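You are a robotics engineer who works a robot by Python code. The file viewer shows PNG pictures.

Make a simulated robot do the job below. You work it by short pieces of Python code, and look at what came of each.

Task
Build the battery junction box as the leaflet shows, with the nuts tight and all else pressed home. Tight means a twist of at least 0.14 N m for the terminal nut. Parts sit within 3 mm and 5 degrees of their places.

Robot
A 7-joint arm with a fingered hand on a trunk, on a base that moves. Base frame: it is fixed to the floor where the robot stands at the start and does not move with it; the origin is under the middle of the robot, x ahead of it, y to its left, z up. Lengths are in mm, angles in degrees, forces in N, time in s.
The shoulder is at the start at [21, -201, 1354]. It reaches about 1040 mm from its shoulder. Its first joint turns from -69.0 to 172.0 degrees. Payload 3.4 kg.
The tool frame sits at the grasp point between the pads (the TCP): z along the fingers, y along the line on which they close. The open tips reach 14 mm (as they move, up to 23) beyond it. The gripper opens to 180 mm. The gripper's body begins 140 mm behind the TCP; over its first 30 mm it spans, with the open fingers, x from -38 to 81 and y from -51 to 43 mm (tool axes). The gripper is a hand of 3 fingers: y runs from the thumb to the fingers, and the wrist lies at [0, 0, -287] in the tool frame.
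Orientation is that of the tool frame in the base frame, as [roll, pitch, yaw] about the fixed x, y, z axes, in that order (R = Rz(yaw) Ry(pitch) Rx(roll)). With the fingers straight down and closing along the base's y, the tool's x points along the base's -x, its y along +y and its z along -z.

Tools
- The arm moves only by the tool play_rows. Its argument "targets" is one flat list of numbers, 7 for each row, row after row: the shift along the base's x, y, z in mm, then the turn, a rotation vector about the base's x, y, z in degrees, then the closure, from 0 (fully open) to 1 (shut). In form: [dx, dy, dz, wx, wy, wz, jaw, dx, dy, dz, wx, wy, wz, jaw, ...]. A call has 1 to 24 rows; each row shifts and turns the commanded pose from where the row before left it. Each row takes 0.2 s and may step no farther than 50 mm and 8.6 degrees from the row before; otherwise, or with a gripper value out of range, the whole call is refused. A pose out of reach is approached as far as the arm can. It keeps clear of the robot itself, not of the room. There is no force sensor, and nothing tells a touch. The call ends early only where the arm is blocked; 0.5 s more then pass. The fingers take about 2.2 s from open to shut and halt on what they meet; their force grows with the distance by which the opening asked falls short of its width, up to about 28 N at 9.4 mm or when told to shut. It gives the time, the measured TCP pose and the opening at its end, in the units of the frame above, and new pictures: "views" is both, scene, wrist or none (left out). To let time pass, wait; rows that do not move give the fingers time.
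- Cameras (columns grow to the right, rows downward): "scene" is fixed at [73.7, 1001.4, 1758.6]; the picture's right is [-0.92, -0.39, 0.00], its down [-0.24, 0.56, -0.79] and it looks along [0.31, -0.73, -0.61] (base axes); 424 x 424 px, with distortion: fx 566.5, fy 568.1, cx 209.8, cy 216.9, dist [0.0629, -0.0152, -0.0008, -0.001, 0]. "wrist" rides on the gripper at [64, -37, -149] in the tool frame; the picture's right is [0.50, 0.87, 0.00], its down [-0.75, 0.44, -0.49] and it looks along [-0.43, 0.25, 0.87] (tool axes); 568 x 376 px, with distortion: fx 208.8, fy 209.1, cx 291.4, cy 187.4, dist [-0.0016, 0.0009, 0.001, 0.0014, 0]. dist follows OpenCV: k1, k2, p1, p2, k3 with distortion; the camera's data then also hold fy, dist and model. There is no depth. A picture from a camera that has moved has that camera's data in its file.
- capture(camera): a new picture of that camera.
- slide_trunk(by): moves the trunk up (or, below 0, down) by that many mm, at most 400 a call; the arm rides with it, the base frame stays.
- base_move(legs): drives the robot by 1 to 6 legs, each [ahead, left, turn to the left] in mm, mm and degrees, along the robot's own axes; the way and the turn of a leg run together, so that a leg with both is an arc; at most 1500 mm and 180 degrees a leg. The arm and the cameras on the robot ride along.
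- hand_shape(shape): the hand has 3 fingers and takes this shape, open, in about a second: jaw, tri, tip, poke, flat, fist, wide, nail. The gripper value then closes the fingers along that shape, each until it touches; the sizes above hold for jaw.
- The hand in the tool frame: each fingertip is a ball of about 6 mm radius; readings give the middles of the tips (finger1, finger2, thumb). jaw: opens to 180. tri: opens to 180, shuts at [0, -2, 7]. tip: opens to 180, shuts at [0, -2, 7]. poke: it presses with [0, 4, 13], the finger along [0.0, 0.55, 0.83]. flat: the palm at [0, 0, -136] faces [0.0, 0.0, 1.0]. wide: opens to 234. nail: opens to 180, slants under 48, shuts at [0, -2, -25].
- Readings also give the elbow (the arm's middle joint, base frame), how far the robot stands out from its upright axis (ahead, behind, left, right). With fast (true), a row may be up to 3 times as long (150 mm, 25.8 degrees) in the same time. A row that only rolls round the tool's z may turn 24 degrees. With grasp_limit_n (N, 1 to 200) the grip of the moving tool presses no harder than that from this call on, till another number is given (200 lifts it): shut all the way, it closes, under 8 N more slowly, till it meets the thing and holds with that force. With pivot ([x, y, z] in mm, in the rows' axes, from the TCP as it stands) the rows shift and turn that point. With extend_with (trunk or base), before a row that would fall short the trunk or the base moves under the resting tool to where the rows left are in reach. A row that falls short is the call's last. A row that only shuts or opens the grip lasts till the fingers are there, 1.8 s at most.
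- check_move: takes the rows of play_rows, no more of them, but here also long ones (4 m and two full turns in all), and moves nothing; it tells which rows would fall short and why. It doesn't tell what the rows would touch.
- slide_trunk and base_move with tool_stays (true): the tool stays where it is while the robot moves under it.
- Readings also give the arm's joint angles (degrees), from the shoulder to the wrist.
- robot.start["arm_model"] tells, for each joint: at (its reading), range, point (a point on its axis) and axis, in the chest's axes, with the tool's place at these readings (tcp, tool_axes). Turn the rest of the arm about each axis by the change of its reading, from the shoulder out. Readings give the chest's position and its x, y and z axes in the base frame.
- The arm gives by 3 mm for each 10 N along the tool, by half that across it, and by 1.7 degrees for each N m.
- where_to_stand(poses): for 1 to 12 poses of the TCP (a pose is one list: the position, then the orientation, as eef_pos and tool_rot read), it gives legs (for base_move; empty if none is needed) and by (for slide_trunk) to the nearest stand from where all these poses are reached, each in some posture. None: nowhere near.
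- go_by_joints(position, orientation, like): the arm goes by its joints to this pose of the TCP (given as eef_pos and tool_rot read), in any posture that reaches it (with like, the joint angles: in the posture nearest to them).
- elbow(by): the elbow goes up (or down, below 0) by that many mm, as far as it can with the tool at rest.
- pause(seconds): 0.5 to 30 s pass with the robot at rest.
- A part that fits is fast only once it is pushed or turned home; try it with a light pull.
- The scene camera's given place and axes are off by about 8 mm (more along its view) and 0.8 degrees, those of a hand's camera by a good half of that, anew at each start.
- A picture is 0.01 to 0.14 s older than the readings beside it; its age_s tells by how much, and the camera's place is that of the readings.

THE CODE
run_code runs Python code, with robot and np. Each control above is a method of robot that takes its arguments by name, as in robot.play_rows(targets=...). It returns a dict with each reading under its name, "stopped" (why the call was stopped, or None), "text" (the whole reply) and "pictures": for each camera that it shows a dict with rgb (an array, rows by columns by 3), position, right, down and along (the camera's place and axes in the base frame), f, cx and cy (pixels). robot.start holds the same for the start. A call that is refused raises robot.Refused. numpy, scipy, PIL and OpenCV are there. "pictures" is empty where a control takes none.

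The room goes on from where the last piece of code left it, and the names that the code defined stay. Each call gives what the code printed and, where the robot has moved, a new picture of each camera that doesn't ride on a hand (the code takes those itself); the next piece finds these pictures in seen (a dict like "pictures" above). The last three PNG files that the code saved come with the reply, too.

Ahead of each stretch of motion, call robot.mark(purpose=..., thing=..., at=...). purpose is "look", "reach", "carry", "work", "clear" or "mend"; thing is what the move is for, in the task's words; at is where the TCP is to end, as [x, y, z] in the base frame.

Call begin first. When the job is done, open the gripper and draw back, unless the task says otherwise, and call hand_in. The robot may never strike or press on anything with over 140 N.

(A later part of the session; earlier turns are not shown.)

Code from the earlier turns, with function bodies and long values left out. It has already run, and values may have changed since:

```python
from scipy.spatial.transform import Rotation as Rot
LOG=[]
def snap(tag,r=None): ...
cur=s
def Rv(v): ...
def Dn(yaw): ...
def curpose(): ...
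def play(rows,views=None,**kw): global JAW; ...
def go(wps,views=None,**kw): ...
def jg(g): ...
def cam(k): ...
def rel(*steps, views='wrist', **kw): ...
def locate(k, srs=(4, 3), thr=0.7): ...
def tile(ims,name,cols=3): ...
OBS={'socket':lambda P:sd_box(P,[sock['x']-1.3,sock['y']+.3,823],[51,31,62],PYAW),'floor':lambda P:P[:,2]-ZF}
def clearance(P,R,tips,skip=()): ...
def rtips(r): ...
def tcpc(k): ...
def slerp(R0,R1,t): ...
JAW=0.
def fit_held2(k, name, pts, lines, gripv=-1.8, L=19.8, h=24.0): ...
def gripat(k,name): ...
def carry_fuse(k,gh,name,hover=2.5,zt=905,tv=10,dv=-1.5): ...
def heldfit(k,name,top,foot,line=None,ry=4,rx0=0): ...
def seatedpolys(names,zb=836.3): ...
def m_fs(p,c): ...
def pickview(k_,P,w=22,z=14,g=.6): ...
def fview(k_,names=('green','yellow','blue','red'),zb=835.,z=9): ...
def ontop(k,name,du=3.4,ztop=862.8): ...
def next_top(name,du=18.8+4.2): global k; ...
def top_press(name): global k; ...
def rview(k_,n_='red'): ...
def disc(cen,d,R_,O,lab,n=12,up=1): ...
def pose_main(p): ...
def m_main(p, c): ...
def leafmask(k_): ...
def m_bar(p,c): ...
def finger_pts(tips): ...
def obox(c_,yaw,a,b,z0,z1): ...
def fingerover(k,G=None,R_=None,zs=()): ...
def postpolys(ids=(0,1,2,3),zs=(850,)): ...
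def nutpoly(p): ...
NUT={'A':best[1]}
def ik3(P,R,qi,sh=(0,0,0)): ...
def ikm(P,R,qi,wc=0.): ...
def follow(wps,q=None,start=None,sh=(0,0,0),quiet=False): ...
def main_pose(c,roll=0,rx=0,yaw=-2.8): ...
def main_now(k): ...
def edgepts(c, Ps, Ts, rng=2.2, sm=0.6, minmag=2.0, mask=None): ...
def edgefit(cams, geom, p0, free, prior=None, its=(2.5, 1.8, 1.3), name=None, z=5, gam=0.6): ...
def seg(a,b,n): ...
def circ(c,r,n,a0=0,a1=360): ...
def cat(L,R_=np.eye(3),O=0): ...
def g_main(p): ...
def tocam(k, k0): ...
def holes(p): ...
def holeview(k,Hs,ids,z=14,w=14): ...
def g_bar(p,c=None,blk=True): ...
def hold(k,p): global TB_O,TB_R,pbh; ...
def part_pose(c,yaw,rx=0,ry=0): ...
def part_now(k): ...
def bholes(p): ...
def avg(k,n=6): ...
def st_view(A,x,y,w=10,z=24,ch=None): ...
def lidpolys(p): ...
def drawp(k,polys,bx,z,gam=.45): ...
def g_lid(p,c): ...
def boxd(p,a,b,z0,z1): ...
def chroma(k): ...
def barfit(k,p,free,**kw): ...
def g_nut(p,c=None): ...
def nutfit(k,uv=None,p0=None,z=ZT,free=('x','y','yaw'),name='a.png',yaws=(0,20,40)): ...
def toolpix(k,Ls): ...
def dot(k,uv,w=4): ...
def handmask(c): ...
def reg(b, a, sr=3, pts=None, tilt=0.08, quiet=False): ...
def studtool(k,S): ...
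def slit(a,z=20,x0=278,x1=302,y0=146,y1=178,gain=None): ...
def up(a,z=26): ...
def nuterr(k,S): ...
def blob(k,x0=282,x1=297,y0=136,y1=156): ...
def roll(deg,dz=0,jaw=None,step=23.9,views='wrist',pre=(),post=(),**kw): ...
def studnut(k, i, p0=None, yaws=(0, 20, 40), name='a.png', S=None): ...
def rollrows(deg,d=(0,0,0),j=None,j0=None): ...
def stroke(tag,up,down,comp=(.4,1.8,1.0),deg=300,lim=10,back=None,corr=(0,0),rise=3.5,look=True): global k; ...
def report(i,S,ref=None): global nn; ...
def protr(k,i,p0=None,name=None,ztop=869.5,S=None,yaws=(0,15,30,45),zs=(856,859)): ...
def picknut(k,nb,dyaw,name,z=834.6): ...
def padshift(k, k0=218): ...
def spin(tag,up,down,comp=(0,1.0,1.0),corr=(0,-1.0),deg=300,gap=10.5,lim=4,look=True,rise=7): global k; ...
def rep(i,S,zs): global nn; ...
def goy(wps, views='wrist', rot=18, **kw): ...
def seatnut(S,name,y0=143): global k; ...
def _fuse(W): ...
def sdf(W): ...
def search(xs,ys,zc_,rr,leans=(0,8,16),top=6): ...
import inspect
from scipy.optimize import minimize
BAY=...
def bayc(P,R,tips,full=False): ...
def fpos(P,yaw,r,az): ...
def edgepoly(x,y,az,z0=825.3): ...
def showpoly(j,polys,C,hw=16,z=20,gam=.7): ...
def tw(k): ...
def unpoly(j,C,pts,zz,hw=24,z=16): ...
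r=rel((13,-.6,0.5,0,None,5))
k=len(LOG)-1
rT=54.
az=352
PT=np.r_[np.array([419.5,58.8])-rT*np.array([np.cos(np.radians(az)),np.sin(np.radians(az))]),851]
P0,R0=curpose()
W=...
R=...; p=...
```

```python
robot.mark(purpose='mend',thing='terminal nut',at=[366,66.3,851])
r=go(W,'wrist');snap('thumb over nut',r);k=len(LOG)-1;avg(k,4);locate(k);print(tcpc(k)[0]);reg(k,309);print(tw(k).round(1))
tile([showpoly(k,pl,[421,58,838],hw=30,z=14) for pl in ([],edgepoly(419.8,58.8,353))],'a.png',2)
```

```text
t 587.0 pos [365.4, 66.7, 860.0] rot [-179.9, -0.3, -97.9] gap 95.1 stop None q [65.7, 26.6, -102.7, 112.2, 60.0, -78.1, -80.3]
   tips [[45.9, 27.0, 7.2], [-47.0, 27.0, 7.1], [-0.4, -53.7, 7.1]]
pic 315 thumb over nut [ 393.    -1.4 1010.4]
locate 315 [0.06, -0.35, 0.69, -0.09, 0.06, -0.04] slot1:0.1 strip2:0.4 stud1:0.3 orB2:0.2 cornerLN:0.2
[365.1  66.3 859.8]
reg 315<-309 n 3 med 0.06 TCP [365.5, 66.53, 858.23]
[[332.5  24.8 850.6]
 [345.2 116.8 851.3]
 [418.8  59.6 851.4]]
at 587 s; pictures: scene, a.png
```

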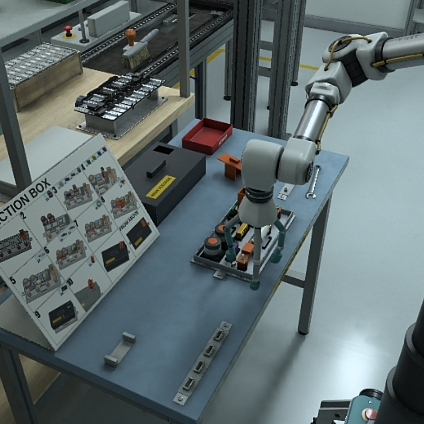

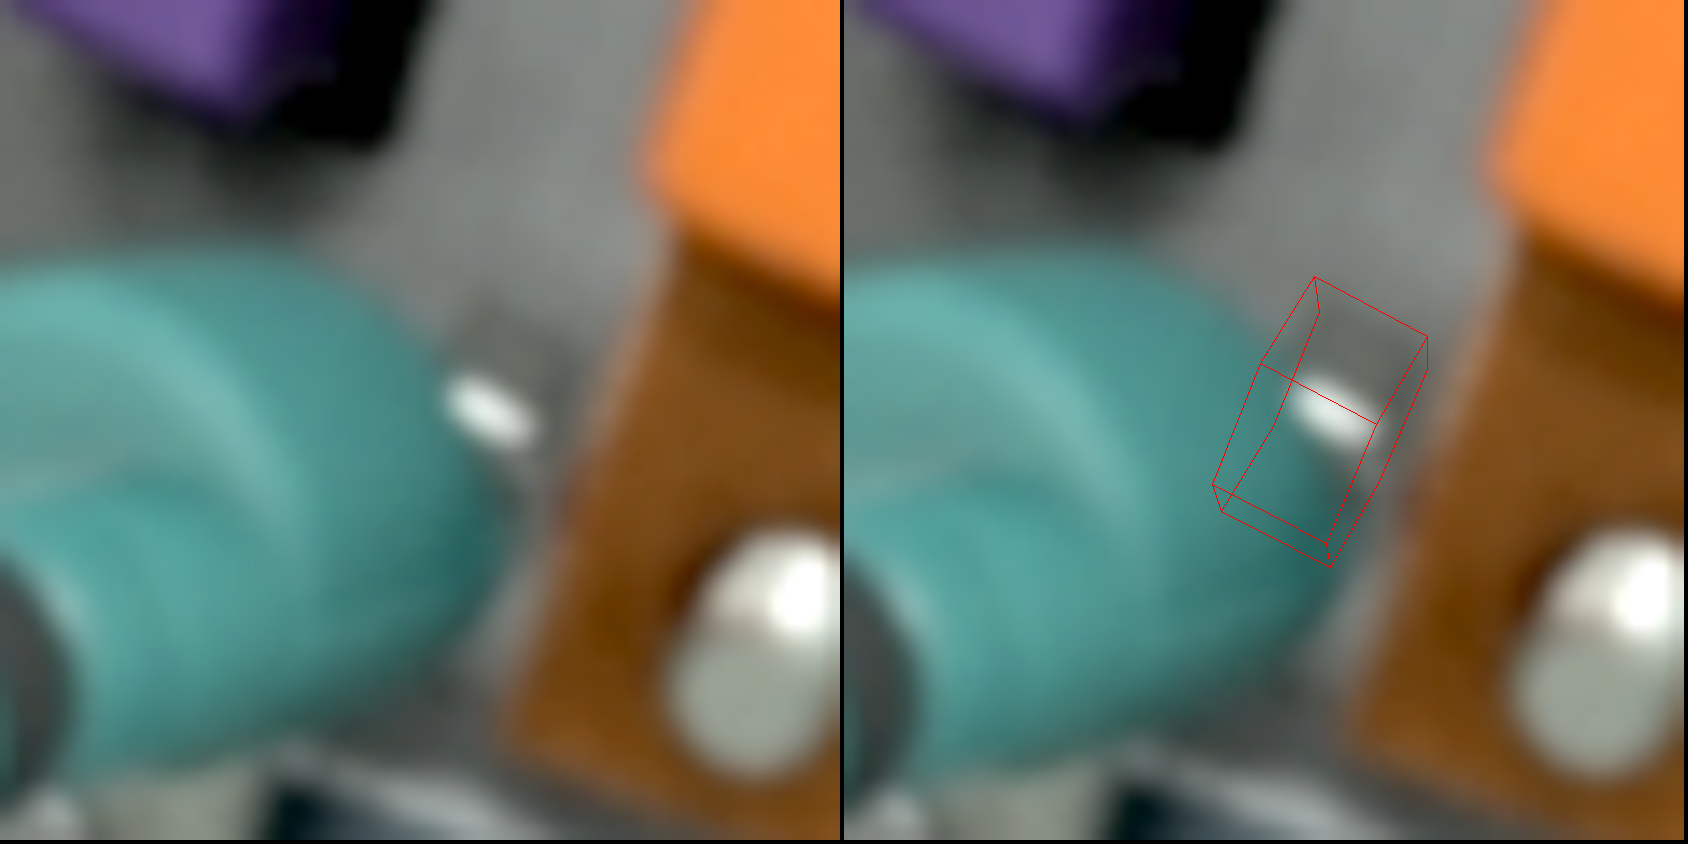

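```python
locate(k)
r=rel((.3,-.3,-9.5,0,None,3));snap('thumb on nut',r);k=len(LOG)-1;avg(k,3);reg(k,k-1);print(tw(k).round(1))
tile([showpoly(k,pl,[421,58,838],hw=30,z=14) for pl in ([],edgepoly(419.8,58.8,353))],'a.png',2)
```

```text
locate 315 [0.05, -0.36, 0.7, -0.09, 0.06, -0.04] slot1:0.1 strip2:0.4 stud1:0.3 orB2:0.2 cornerLN:0.2
t 588.1 pos [365.9, 65.5, 851.6] rot [-179.9, -0.3, -97.9] gap 95.2 stop None q [65.0, 26.4, -103.1, 111.1, 59.3, -77.3, -80.7]
   tips [[45.9, 27.0, 7.2], [-47.0, 27.0, 7.1], [-0.4, -53.7, 7.1]]
pic 316 thumb on nut [ 392.1   -0.7 1001. ]
reg 316<-315 n 6 med 0.03 TCP [366.03, 65.92, 850.73]
[[333.   24.1 843.7]
 [345.7 116.1 843.5]
 [419.3  58.9 843.6]]
at 588 s; pictures: scene, a.png
```

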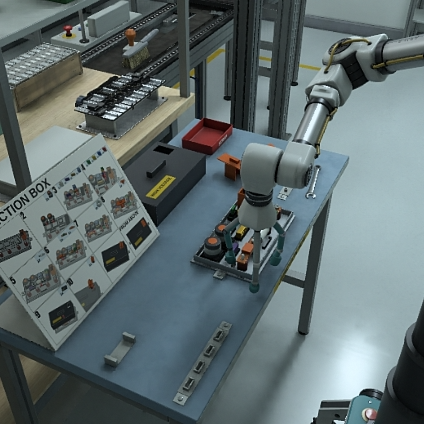

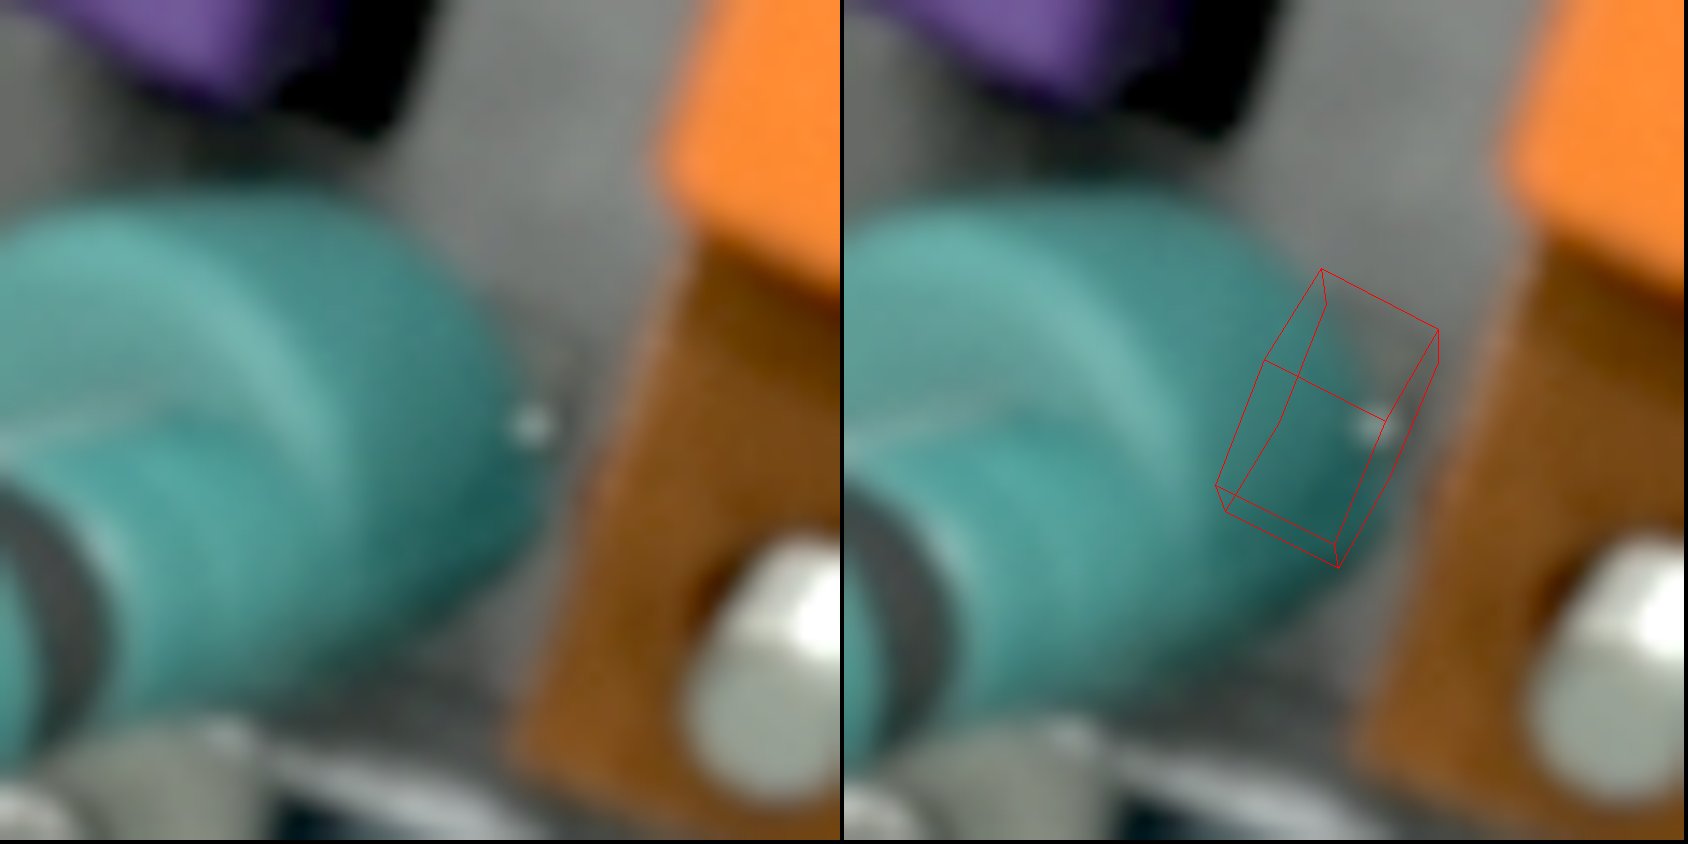

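```python
r=rel((-1.8,.2,.8,0,None,1),(0,0,-2.8,0,None,2),(6,-.8,0,0,None,3));snap('pull half',r);k=len(LOG)-1;avg(k,3);reg(k,k-1);print(tw(k).round(1))
tile([showpoly(k,pl,[421,58,838],hw=30,z=14) for pl in ([],edgepoly(419.8,58.8,353))],'a.png',2)
```

```text
t 589.8 pos [368.6, 65.7, 850.0] rot [-179.5, -0.2, -98.0] gap 95.7 stop None q [64.9, 26.3, -103.1, 110.5, 59.0, -77.2, -81.0]
   tips [[45.9, 27.0, 7.2], [-47.0, 27.0, 7.1], [-0.8, -54.4, 6.7]]
pic 317 pull half [ 395.8   -2.2 1000. ]
reg 317<-316 n 6 med 0.05 TCP [370.3, 65.32, 849.69]
[[337.2  23.6 842.4]
 [350.2 115.6 842.2]
 [424.3  58.5 843.5]]
at 590 s; pictures: scene, a.png
```

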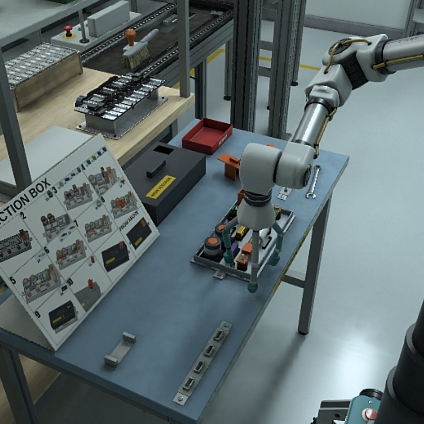

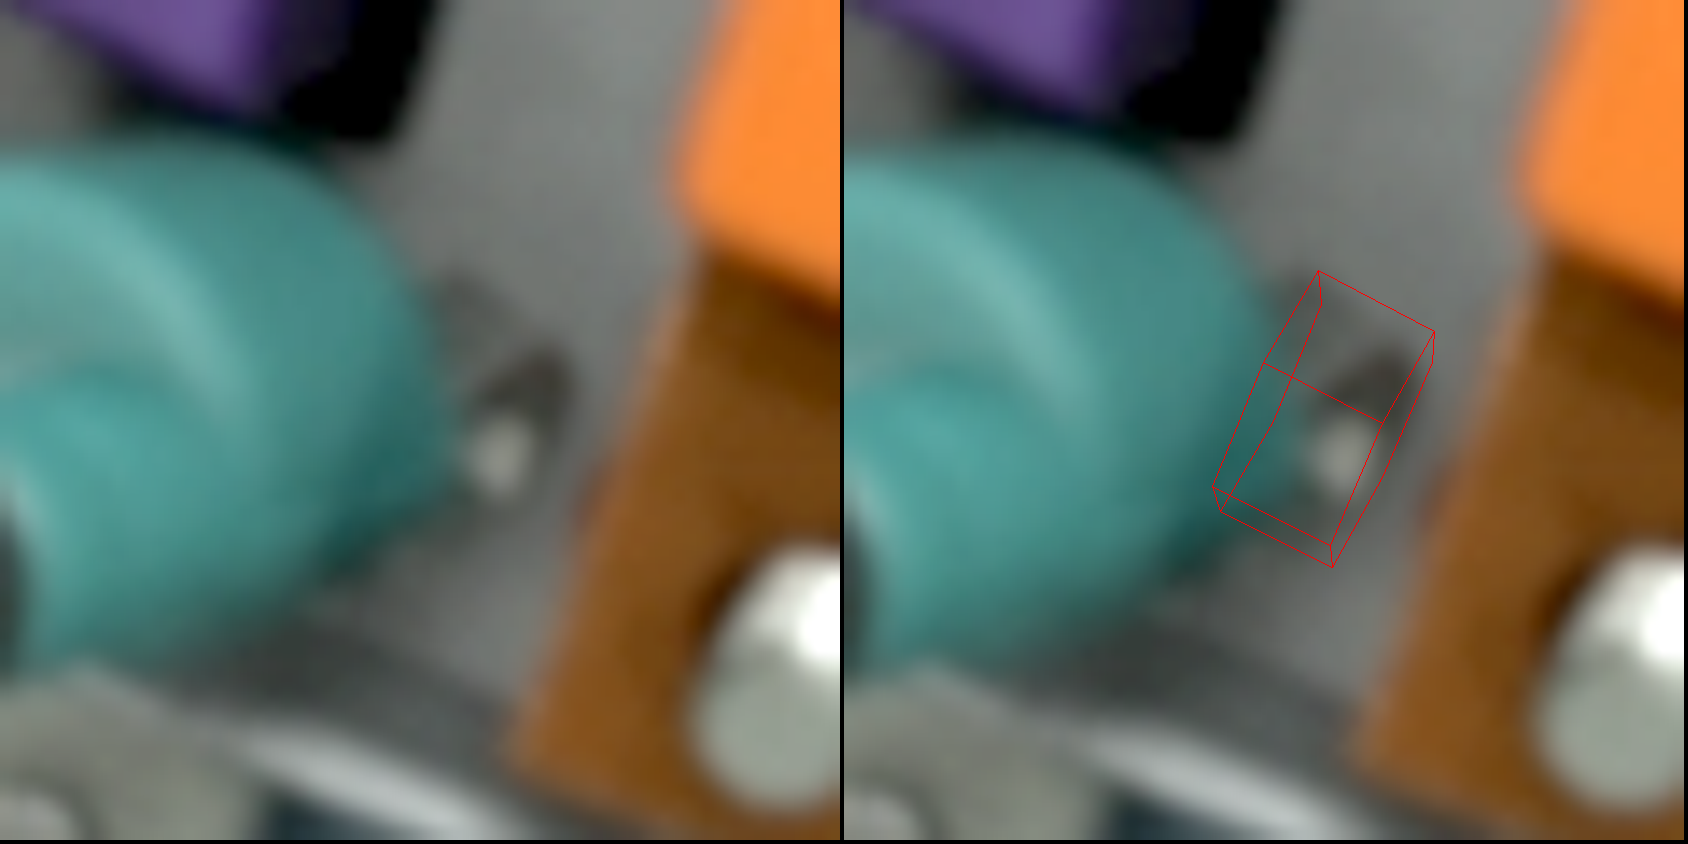

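```python
r=rel((8,-1,-.8,0,None,4));snap('pull rest',r);k=len(LOG)-1;avg(k,3);reg(k,k-1);print(tw(k).round(1))
tile([showpoly(k,pl,[425,58,836],hw=30,z=14) for pl in ([],edgepoly(419.8,58.8,353))],'a.png',2)
```

```text
t 591.5 pos [376.7, 63.8, 846.9] rot [179.9, -0.2, -98.2] gap 96.0 stop None q [65.1, 26.0, -102.7, 108.8, 60.2, -76.7, -82.6]
   tips [[45.9, 27.0, 7.2], [-47.0, 27.0, 7.1], [0.7, -54.5, 6.8]]
pic 318 pull rest [405.9  -2.3 997.5]
reg 318<-317 n 7 med 0.08 TCP [377.68, 65.07, 847.46]
[[344.4  23.5 840.4]
 [357.7 115.4 840.3]
 [431.5  56.6 840.6]]
at 591 s; pictures: scene, a.png
```

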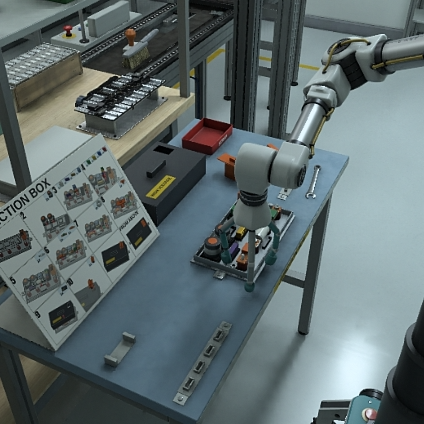

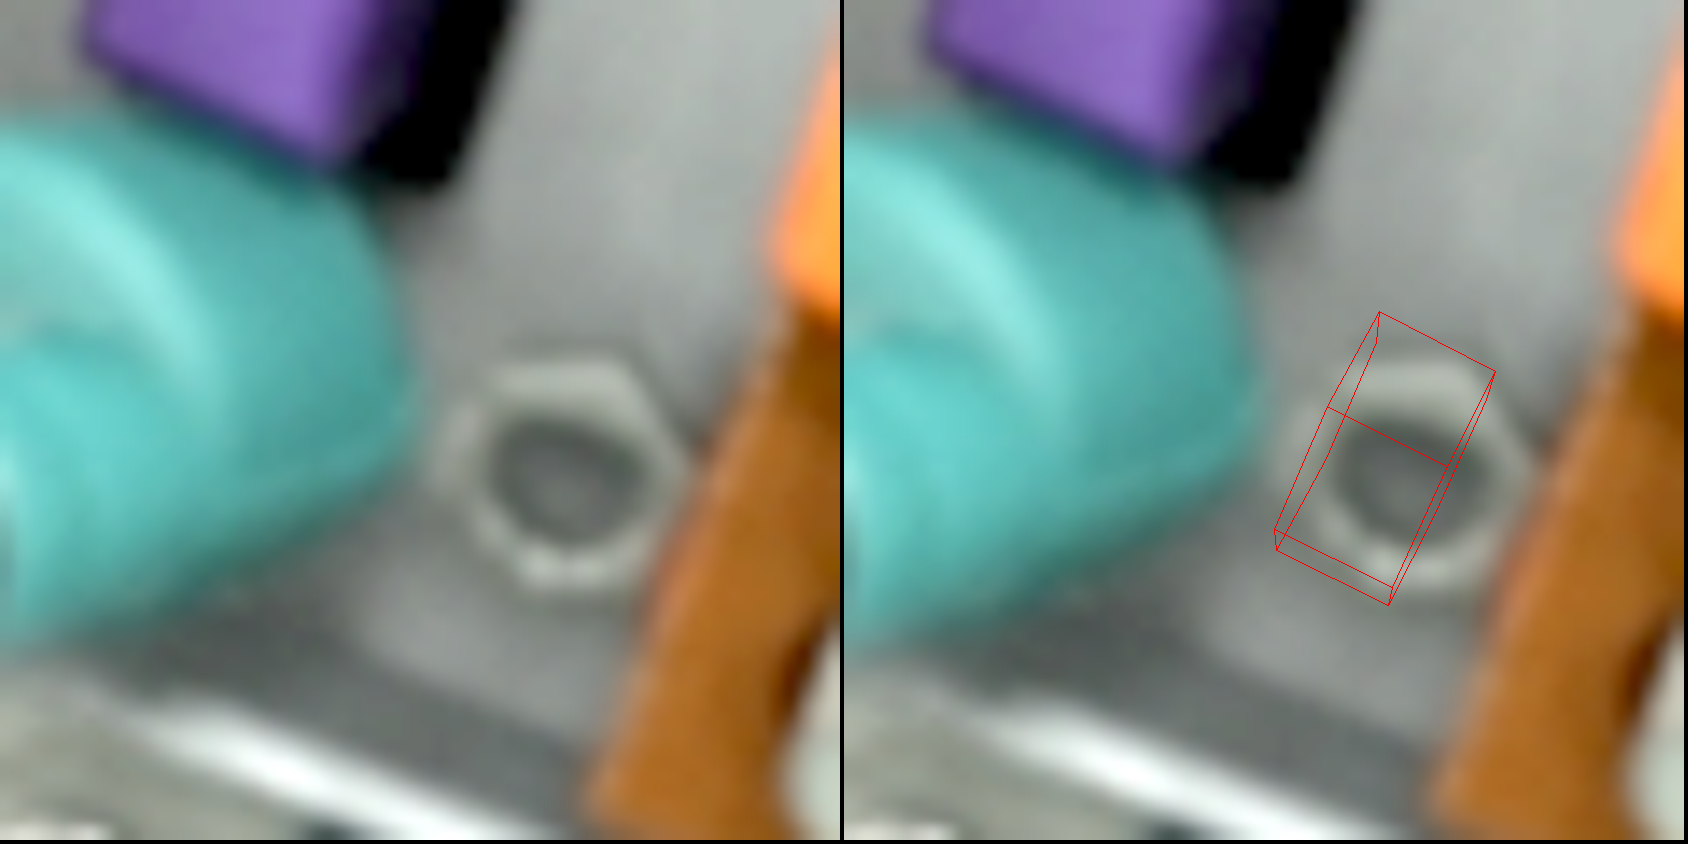

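```python
Q=unpoly(k,[425,58,836],[(566,478)],832.1,hw=30,z=14)[0];print(Q)
nA=nutfit(k,p0=dict(NUT['A'],x=Q[0],y=Q[1]),z=825.3);print(nA)
```

```text
[418.2  59.1 832.1]
x=418.26(0.14) y=59.11(0.12) yaw=25.11(3.76) med 0.20
x=418.28(0.14) y=59.10(0.12) yaw=24.96(3.40) med 0.16
x=418.26(0.14) y=59.10(0.12) yaw=25.09(3.64) med 0.18
x=418.41(0.15) y=59.07(0.12) yaw=17.90(3.15) med 0.21
{'x': np.float64(418.40761005837186), 'y': np.float64(59.07125759079503), 'z': 825.3, 'yaw': np.float64(17.90243516751216), 'af': 13.2, 'h': 6.8, 'd': 8.3}
at 591 s; pictures: a.png
```

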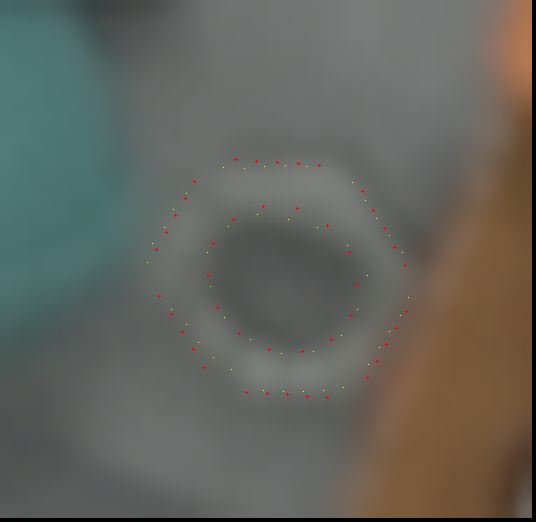

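```python
r=rel((-15.4,2.9,.6,0,None,2),(0,0,-4.6,0,None,2));snap('thumb in bore',r);k=len(LOG)-1;avg(k,2);reg(k,k-1);print(tw(k).round(1));k1=k
r=rel((8.6,-4.3,0,10,None,4),pivot=[56,-7.9,-13]);snap('drawn',r);k=len(LOG)-1;avg(k,3);reg(k,k-1);print(tw(k).round(1))
tile([showpoly(j,[],[425,58,836],hw=30,z=14) for j in (k1,k)],'a.png',2)
```

```text
t 592.5 pos [361.8, 67.8, 843.5] rot [180.0, -0.2, -98.2] gap 96.0 stop None q [64.8, 26.0, -104.1, 110.7, 58.8, -76.5, -80.1]
   tips [[45.9, 27.0, 7.2], [-47.0, 27.0, 7.1], [0.7, -54.5, 6.8]]
pic 319 thumb in bore [389.9  -0.3 993.9]
reg 319<-318 n 6 med 0.18 TCP [362.71, 67.29, 844.2]
[[329.6  25.5 837.3]
 [342.4 117.5 837.1]
 [416.5  59.1 837.1]]
t 593.8 pos [370.6, 52.8, 843.4] rot [-179.9, -0.2, -88.2] gap 95.7 stop None q [66.4, 27.7, -105.5, 110.7, 59.5, -74.6, -91.1]
   tips [[45.9, 27.0, 7.2], [-47.0, 27.0, 7.1], [0.3, -54.3, 6.5]]
pic 320 drawn [409.5  -9.6 992.9]
reg 320<-319 n 4 med 0.17 TCP [370.0, 52.34, 844.81]
[[344.2   5.7 838.3]
 [341.7  98.5 837.4]
 [424.2  53.4 837.9]]
at 594 s; pictures: scene, a.png
```

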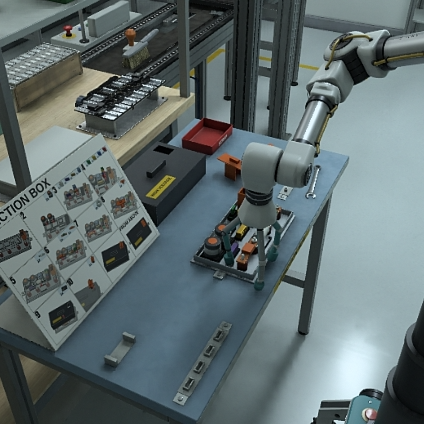

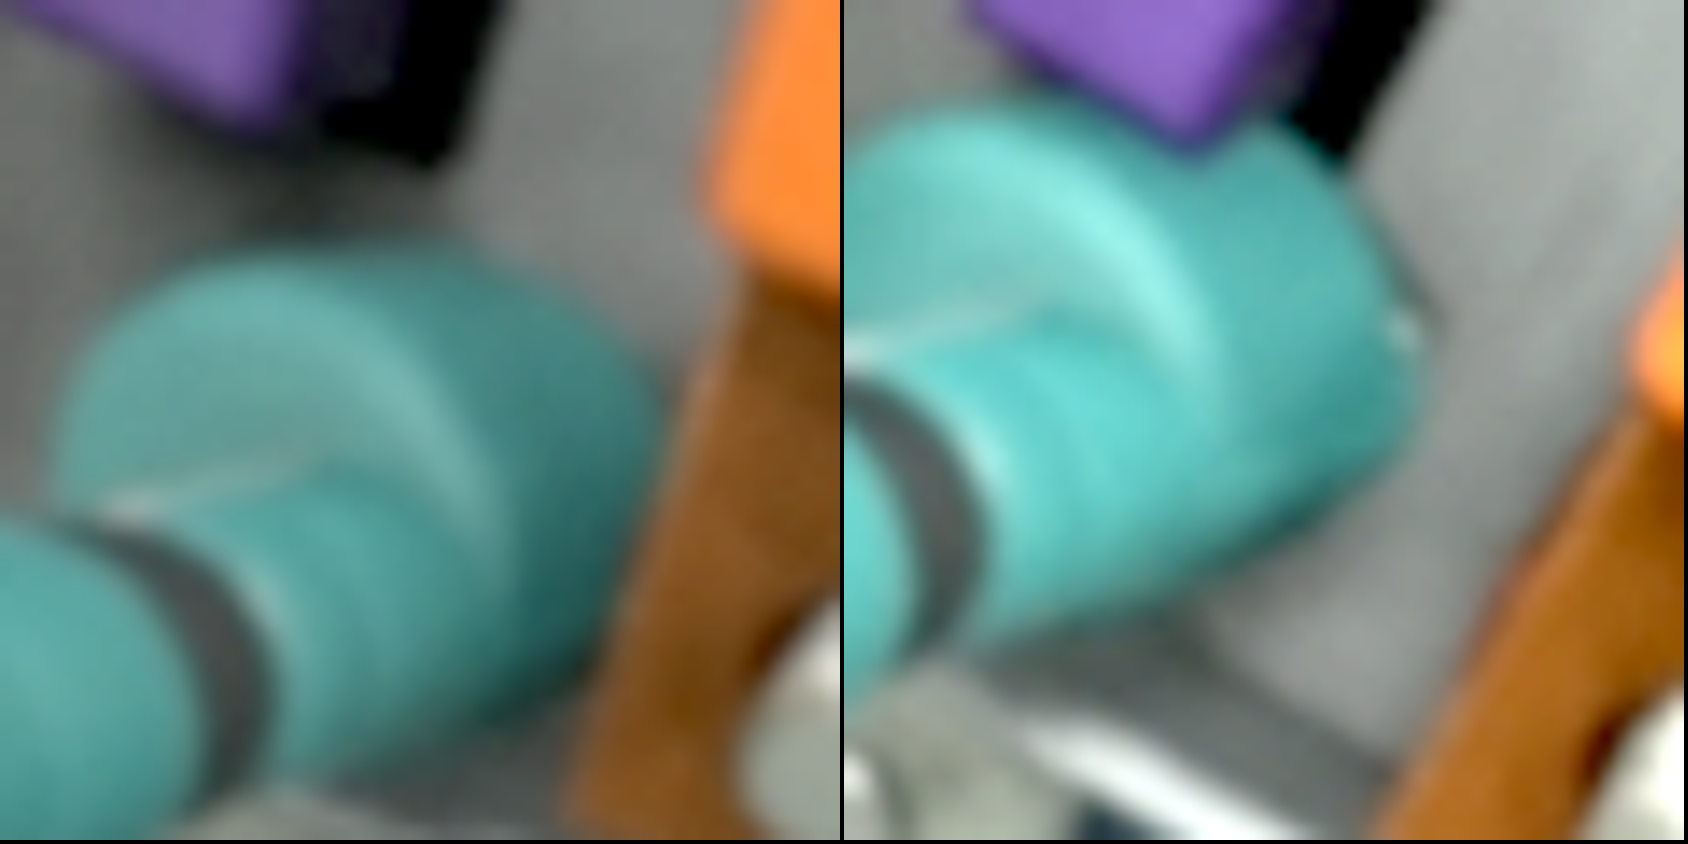

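```python
r=rel((0,0,6,0,None,1),(0,0,28,0,None,2));snap('lifted',r);k=len(LOG)-1;avg(k,5);locate(k);print(tw(k).round(1))
showpoly(k,[],[425,55,832],hw=30,z=14).save('b.png')
nA=nutfit(k,p0=dict(NUT['A'],x=426,y=54),z=825.3)
```

```text
t 594.9 pos [370.8, 52.6, 876.7] rot [-180.0, -0.1, -88.3] gap 95.9 stop None q [68.8, 28.8, -103.8, 114.4, 62.2, -77.3, -90.3]
   tips [[45.9, 27.0, 7.2], [-47.0, 27.0, 7.1], [0.3, -54.3, 6.5]]
pic 321 lifted [ 407.7   -9.3 1026.2]
locate 321 [-0.39, -1.44, -0.49, -0.09, 0.0, -0.1] pk1:3.4 slot1:0.1 pc2:0.2 pc5:1.6 strip2:0.4 stud1:0.1 stud2:2.9 post1:0.3 orB2:0.2 cornerLN:0.3
[[344.4   5.6 869.2]
 [341.5  98.4 869.3]
 [424.3  53.7 869.9]]
x=427.82(0.14) y=53.84(0.14) yaw=-21.64(3.95) med 0.09
x=427.86(0.12) y=53.74(0.15) yaw=26.02(3.40) med 0.09
x=427.82(0.12) y=53.82(0.13) yaw=33.44(3.85) med 0.07
x=427.83(0.13) y=53.79(0.13) yaw=33.65(3.81) med 0.09
at 595 s; pictures: scene, b.png, a.png
```

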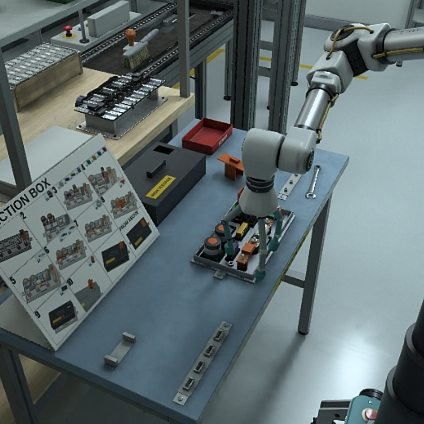

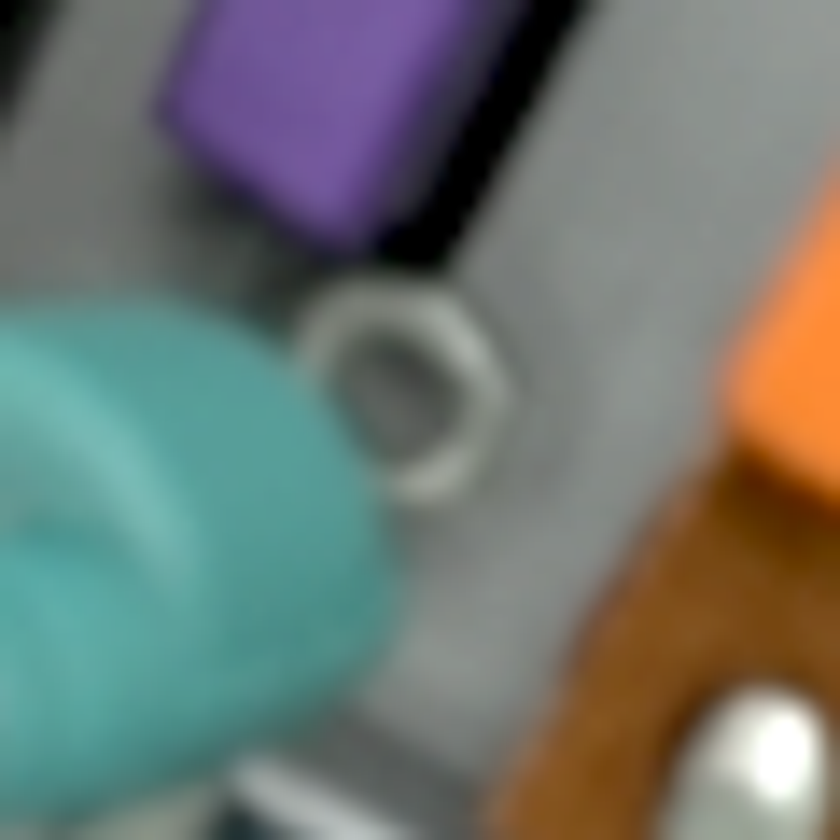

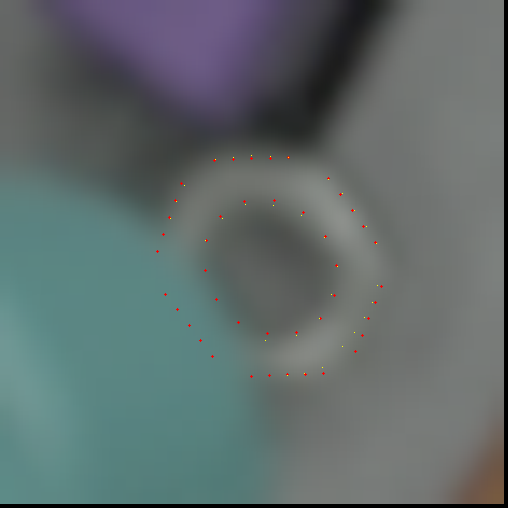

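```python
c=cam(k)
for nm,px,zz in [('pur corner',(335,250),848.3),('pur c2',(160,112),848.3),('rim',(452,268),831)]: print(nm,unpoly(k,[425,55,832],[px],zz,hw=30,z=14)[0].round(1))
for yaw in (276,280,284):
  for xy in [(427,53.7),(426.5,54.5)]:
    for rr in (11,12.5):
        print(yaw,xy,rr,bayc(np.r_[xy,840.8],Dn(yaw),rtips(rr),True))
print()
for z in range(884,839,-3):
    out=[]
    for rr in (6.5,9,11.5):
        r=minimize(lambda x:-bayc(np.r_[x,z],Dn(281),rtips(rr))+.08*np.linalg.norm(x-[427,54]),[428,55],method='Nelder-Mead',options=dict(initial_simplex=[[428,55],[431,55],[428,58]]))
        out.append('r%.1f %s %.1f (straight %.1f)'%(rr,r.x.round(1),bayc(np.r_[r.x,z],Dn(281),rtips(rr)),bayc(np.r_[427,54,z],Dn(281),rtips(rr))))
    print(z,' | '.join(out))
```

```text
pur corner [432.2  43.2 848.3]
pur c2 [443.2  41.5 848.3]
rim [428.1  45.3 831. ]
276 (427, 53.7) 11 {'wall': -0.7, 'pur': 0.4, 'purp': -0.9, 'bar': -2.5, 'blk': 0.1, 'contL': -6.3, 'post': 0.2}
276 (427, 53.7) 12.5 {'wall': -1.7, 'pur': 0.9, 'purp': -0.4, 'bar': -2.2, 'blk': -0.3, 'contL': -7.2, 'post': 0.2}
276 (426.5, 54.5) 11 {'wall': -1.4, 'pur': 0.9, 'purp': -0.4, 'bar': -2.3, 'blk': -0.4, 'contL': -6.1, 'post': 0.3}
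276 (426.5, 54.5) 12.5 {'wall': -2.3, 'pur': 1.4, 'purp': 0.1, 'bar': -1.8, 'blk': -0.9, 'contL': -6.3, 'post': 0.3}
280 (427, 53.7) 11 {'wall': -0.0, 'pur': -0.8, 'purp': -1.7, 'bar': -3.2, 'blk': 2.2, 'contL': -5.1, 'post': -1.1}
280 (427, 53.7) 12.5 {'wall': -1.0, 'pur': -0.3, 'purp': -1.3, 'bar': -3.0, 'blk': 1.8, 'contL': -5.8, 'post': -1.0}
280 (426.5, 54.5) 11 {'wall': -0.7, 'pur': -0.2, 'purp': -1.2, 'bar': -3.1, 'blk': 1.7, 'contL': -4.2, 'post': -0.9}
280 (426.5, 54.5) 12.5 {'wall': -1.6, 'pur': 0.2, 'purp': -0.9, 'bar': -2.6, 'blk': 1.3, 'contL': -4.9, 'post': -0.9}
284 (427, 53.7) 11 {'wall': 0.7, 'pur': -1.9, 'purp': -2.5, 'bar': -3.5, 'contL': -3.0, 'post': -2.4}
284 (427, 53.7) 12.5 {'wall': -0.2, 'pur': -1.5, 'purp': -2.2, 'bar': -3.4, 'contL': -3.5, 'post': -2.4}
284 (426.5, 54.5) 11 {'wall': 0.0, 'pur': -1.3, 'purp': -2.0, 'bar': -3.5, 'contL': -2.1, 'post': -2.2}
284 (426.5, 54.5) 12.5 {'wall': -0.9, 'pur': -1.0, 'purp': -1.7, 'bar': -3.2, 'contL': -2.6, 'post': -2.2}

884 r6.5 [429.5  60.6] 13.0 (straight 8.0) | r9.0 [428.4  60.4] 12.0 (straight 7.3) | r11.5 [427.2  60.1] 11.1 (straight 6.9)
881 r6.5 [428.7  60.4] 12.3 (straight 7.3) | r9.0 [427.6  60.2] 11.3 (straight 7.1) | r11.5 [426.5  60. ] 10.5 (straight 6.8)
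878 r6.5 [428.   59.7] 11.3 (straight 7.1) | r9.0 [426.8  60.1] 10.7 (straight 6.8) | r11.5 [425.7  59.9] 9.8 (straight 6.8)
875 r6.5 [428.1  54.8] 8.3 (straight 6.9) | r9.0 [426.9  56.4] 8.3 (straight 6.8) | r11.5 [427.2  61.7] 8.3 (straight 5.6)
872 r6.5 [430.1  58.1] 7.3 (straight 5.3) | r9.0 [427.  54.] 5.3 (straight 5.3) | r11.5 [427.5  56.7] 5.3 (straight 4.8)
869 r6.5 [430.9  57.5] 6.3 (straight 3.1) | r9.0 [430.1  60.4] 6.3 (straight 2.3) | r11.5 [440.3  83.2] 14.4 (straight 2.3)
866 r6.5 [435.6  72.5] 10.5 (straight 1.5) | r9.0 [436.4  74.8] 10.5 (straight 1.3) | r11.5 [1.8e+43 5.2e+43] 55349130668188118684312375260076222850269184.0 (straight 0.8)
863 r6.5 [433.2  66.3] 7.8 (straight 0.4) | r9.0 [433.7  68.3] 7.5 (straight 0.3) | r11.5 [430.1  65. ] 4.3 (straight -1.1)
860 r6.5 [431.2  65.2] 5.2 (straight -0.0) | r9.0 [428.4  53.9] 0.2 (straight -1.1) | r11.5 [429.7  53.9] -0.2 (straight -2.7)
857 r6.5 [429.8  64.1] 2.9 (straight -0.7) | r9.0 [428.1  53.9] -1.1 (straight -2.2) | r11.5 [429.3  53.9] -1.6 (straight -3.8)
854 r6.5 [428.6  63.2] 1.1 (straight -1.8) | r9.0 [428.1  53.9] -2.2 (straight -3.2) | r11.5 [427.7  62. ] -0.4 (straight -4.8)
851 r6.5 [427.9  62.3] -0.1 (straight -2.9) | r9.0 [427.5  61.7] -0.9 (straight -4.4) | r11.5 [427.8  60.4] -1.3 (straight -5.6)
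848 r6.5 [427.6  61.3] -1.0 (straight -3.9) | r9.0 [427.6  60.3] -1.6 (straight -5.4) | r11.5 [428.3  58.9] -1.9 (straight -6.2)
845 r6.5 [427.6  60.5] -1.6 (straight -3.9) | r9.0 [427.8  59.2] -2.0 (straight -5.5) | r11.5 [428.5  57.6] -2.3 (straight -6.2)
842 r6.5 [427.4  59.3] -1.7 (straight -2.8) | r9.0 [427.8  58. ] -2.1 (straight -4.0) | r11.5 [427.3  56.7] -2.5 (straight -4.3)
at 595 s; pictures: none, as the robot has not moved
```

```python
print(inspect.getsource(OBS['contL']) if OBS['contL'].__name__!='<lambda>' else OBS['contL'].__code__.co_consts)
for u,v in []: pass
def Rx_(x): return Rv(np.array([x[3],x[4],0.]))@Dn(x[2])
def Px_(x,z): return np.array([x[0],x[1],z-12])-Rx_(x)@[0,0,12]
def soft(x,z,rr):
    F=finger_pts(rtips(rr));W=F[:,:3]@Rx_(x).T+Px_(x,z);d=np.array([(f(W.copy())-F[:,3]).min() for f in BAY.values()]);return np.sum(np.maximum(0,.5-d)**2)
for rr in (12,7):
  for wn in (.15,.5):
    r=minimize(lambda x:soft(x,840.9,rr)+wn*np.sum((x[:2]-[427.2,53.7])**2)+.05*(x[3]**2+x[4]**2),[427,55,284,0,0],method='Powell');x=r.x;print(rr,wn,x.round(1),bayc(Px_(x,840.9),Rx_(x),rtips(rr),True))
xp=x
for z in range(843,872,3):
    r=minimize(lambda x:soft(x,z,7)+np.sum(((x-xp)*[.3,.3,.1,.2,.2])**2)+.01*(x[3]**2+x[4]**2),xp,method='Powell');xp=r.x;print(z,xp.round(1),bayc(Px_(xp,z),Rx_(xp),rtips(7),True))
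```

```text
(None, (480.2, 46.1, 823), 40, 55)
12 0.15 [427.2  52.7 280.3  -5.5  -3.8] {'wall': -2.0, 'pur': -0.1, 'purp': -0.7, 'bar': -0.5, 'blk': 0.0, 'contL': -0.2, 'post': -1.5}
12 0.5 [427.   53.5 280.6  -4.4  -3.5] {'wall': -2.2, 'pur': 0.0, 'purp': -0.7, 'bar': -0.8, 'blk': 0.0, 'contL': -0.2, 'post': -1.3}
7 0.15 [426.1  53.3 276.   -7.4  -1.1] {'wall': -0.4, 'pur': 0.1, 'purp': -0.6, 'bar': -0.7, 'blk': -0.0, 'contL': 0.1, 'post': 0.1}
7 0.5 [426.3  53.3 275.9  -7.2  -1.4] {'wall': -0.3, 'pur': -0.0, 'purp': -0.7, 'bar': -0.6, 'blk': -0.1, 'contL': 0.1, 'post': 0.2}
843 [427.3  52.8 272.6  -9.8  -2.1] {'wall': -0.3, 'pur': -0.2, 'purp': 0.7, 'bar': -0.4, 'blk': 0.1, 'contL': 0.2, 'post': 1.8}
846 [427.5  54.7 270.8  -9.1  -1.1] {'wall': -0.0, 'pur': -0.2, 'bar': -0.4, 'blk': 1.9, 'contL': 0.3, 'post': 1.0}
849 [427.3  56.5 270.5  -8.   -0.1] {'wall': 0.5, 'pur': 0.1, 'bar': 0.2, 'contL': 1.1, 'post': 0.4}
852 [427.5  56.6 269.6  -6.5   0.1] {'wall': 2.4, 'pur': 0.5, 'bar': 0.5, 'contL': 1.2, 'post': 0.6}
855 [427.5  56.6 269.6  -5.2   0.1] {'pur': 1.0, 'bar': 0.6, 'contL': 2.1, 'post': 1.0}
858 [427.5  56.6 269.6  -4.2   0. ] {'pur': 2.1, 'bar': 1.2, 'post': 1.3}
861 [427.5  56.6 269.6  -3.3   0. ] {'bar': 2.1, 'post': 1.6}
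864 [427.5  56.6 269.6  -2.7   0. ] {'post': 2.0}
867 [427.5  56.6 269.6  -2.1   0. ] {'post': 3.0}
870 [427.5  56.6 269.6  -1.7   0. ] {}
at 595 s; pictures: none, as the robot has not moved
```

```python
XG=np.array([427.1,53.6,279,-4.2,-3.2]);print(bayc(Px_(XG,840.9),Rx_(XG),rtips(11.3),True))
xp=XG;PATH={}
for z in (843,846,849,852,856,860,866,872):
    r=minimize(lambda x:soft(x,z,11.3)+np.sum(((x-xp)*[.35,.35,.15,.25,.25])**2)+.005*(x[3]**2+x[4]**2),xp,method='Powell');xp=r.x;PATH[z]=xp;print(z,xp.round(1),bayc(Px_(xp,z),Rx_(xp),rtips(11.3),True))
```

```text
{'wall': -2.0, 'pur': 0.1, 'purp': -0.8, 'bar': -0.9, 'blk': -0.3, 'contL': -1.1, 'post': -0.7}
843 [428.2  52.8 277.9  -7.1  -4.8] {'wall': -1.7, 'pur': -0.4, 'purp': 0.6, 'bar': -1.4, 'blk': -0.1, 'contL': 0.3, 'post': 0.1}
846 [428.8  52.9 274.7  -9.9  -4.3] {'wall': -1.6, 'pur': -0.1, 'bar': -1.2, 'blk': 0.1, 'contL': 0.0, 'post': 2.0}
849 [429.6  52.7 271.7 -11.1  -4.9] {'wall': -0.6, 'pur': 0.0, 'bar': -0.4, 'blk': 0.3, 'contL': -0.1}
852 [429.8  53.6 270.2 -10.7  -4.9] {'wall': 0.4, 'pur': 0.3, 'bar': 0.1, 'blk': 1.1, 'contL': 0.4, 'post': 2.3}
856 [430.   53.7 269.7 -10.   -4.5] {'pur': 0.9, 'bar': 0.5, 'blk': 1.3, 'contL': 0.8, 'post': 2.8}
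860 [430.   53.7 269.7  -9.2  -4.2] {'pur': 2.8, 'bar': 0.9, 'blk': 1.7, 'contL': 1.6}
866 [430.   53.7 269.7  -8.5  -3.8] {}
872 [430.   53.7 269.7  -7.9  -3.6] {}
at 595 s; pictures: none, as the robot has not moved
```

```python
robot.mark(purpose='mend',thing='terminal nut',at=[427,54,841])
XH=np.array([430,54,270,-8.5,-3.8])
W=[([378,53,893],Dn(272),jg(70),18),([404,54,900],Rx_(np.array([0,0,271,-4,-2])),jg(30),10),(Px_(XH,890),Rx_(XH),jg(12),10),(Px_(XH,876),Rx_(XH),None,7)]
r=go(W,'wrist',grasp_limit_n=15);snap('over bay',r);k=len(LOG)-1;avg(k,4);locate(k);print(tw(k).round(1))
showpoly(k,[],[427,54,835],hw=45,z=10).save('b.png')
```

```text
t 597.3 pos [429.7, 55.8, 877.0] rot [-176.4, -8.6, -90.1] gap 9.9 stop None q [71.2, 20.3, -104.8, 102.8, 63.1, -82.9, -91.0]
   tips [[8.8, 6.3, 7.1], [-9.4, 4.7, 7.0], [0.1, -12.1, 7.4]]
pic 322 over bay [ 456.9   14.7 1035.4]
locate 322 [-0.41, 0.17, 0.19, -0.11, -0.06, -0.03] pc0:0.3 pc1:0.0 pc5:0.7 strip2:0.4 stud1:0.9 stud2:2.3 orB2:0.3 cornerLN:0.6
[[424.   46.2 869.8]
 [425.6  64.2 867.4]
 [442.4  54.9 869.4]]
at 597 s; pictures: scene, b.png
```

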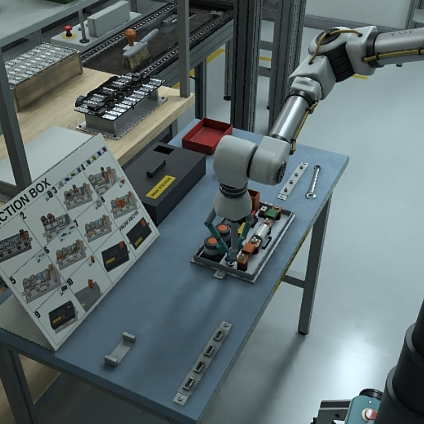

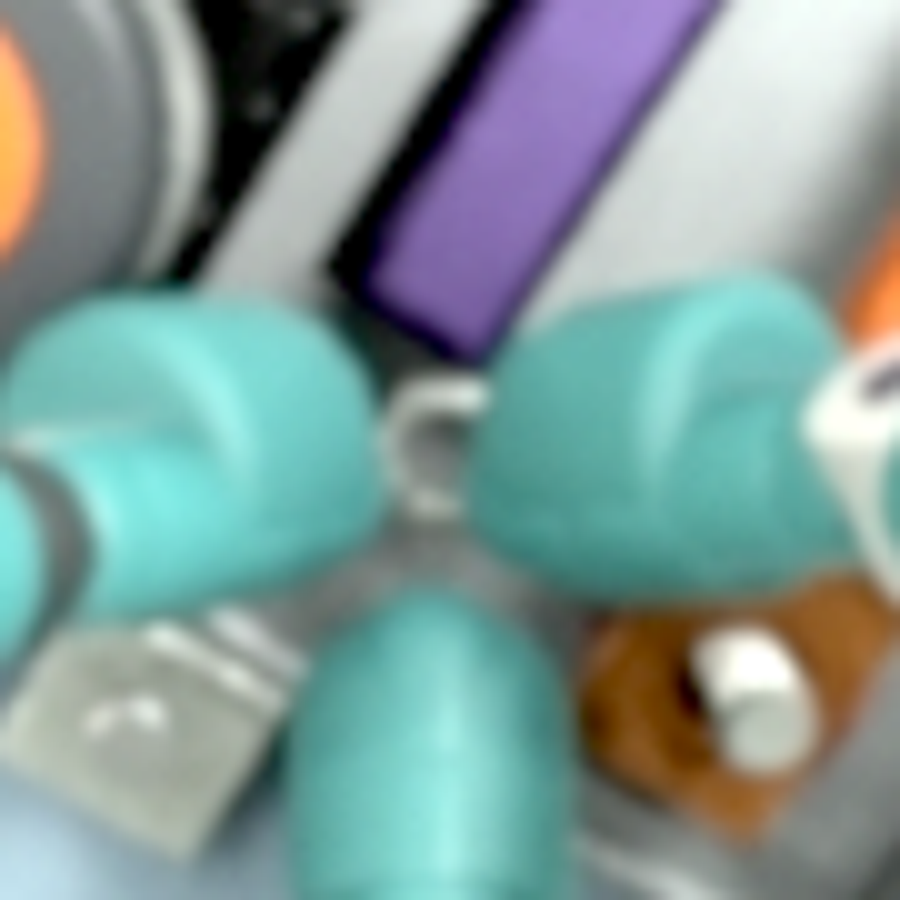

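```python
n2=nutfit(k,p0=dict(nA),z=825.3,yaws=(33,),name='b.png');print(tcpc(k)[0],Px_(XH,876))
def relpose(P0,R0,wps,j=None):
    # rows for planned poses, relative to the commanded pose
    rows=[];p,R=np.array(P0,float),R0;jj=JAW
    for P,R2,n,*j2 in wps:
        j2=j2[0] if j2 else jj;rv=Rot.from_matrix(R2@R.T).as_rotvec(degrees=True)
        rows+=[list((np.array(P)-p)/n)+list(rv/n)+[jj+(j2-jj)*(i+1)/n] for i in range(n)];p,R,jj=np.array(P,float),R2,j2
    return rows
off=np.array([n2['x']-nA['x'],n2['y']-nA['y'],0])*.5
P0=(tcpc(k)[0]*2+np.array(cur['eef_pos']))/3
X1=np.array([429.6,52.9,272,-10.5,-4.9])
r=play(relpose(P0-off,Rx_(XH),[(Px_(XH,860),Rx_(XH),2),(Px_(X1,849),Rx_(X1),2)]),'wrist');snap('in bay',r);k=len(LOG)-1;avg(k,4);reg(k,k-1);print(tw(k).round(1),Px_(X1,849))
showpoly(k,[],[427,54,835],hw=45,z=10).save('a.png')
```

```text
x=427.96(0.21) y=53.71(0.18) yaw=32.49(4.82) med 0.00
x=427.99(0.21) y=53.72(0.18) yaw=33.49(4.95) med 0.00
[429.8  56.  875.9] [429.2  55.8 875.8]
t 598.8 pos [429.5, 55.4, 851.2] rot [-175.7, -10.8, -87.9] gap 11.7 stop None q [69.5, 18.0, -107.2, 99.8, 60.5, -82.4, -92.1]
   tips [[10.4, 3.1, 6.5], [-10.7, 6.4, 6.8], [0.1, -12.1, 7.4]]
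pic 323 in bay [ 456.4   23.2 1011.9]
reg 323<-322 n 7 med 0.19 TCP [428.99, 56.83, 850.51]
[[426.8  45.3 845.8]
 [422.8  65.8 841.4]
 [441.7  56.  844.2]] [428.6  55.1 848.8]
at 599 s; pictures: scene, b.png, a.png
```

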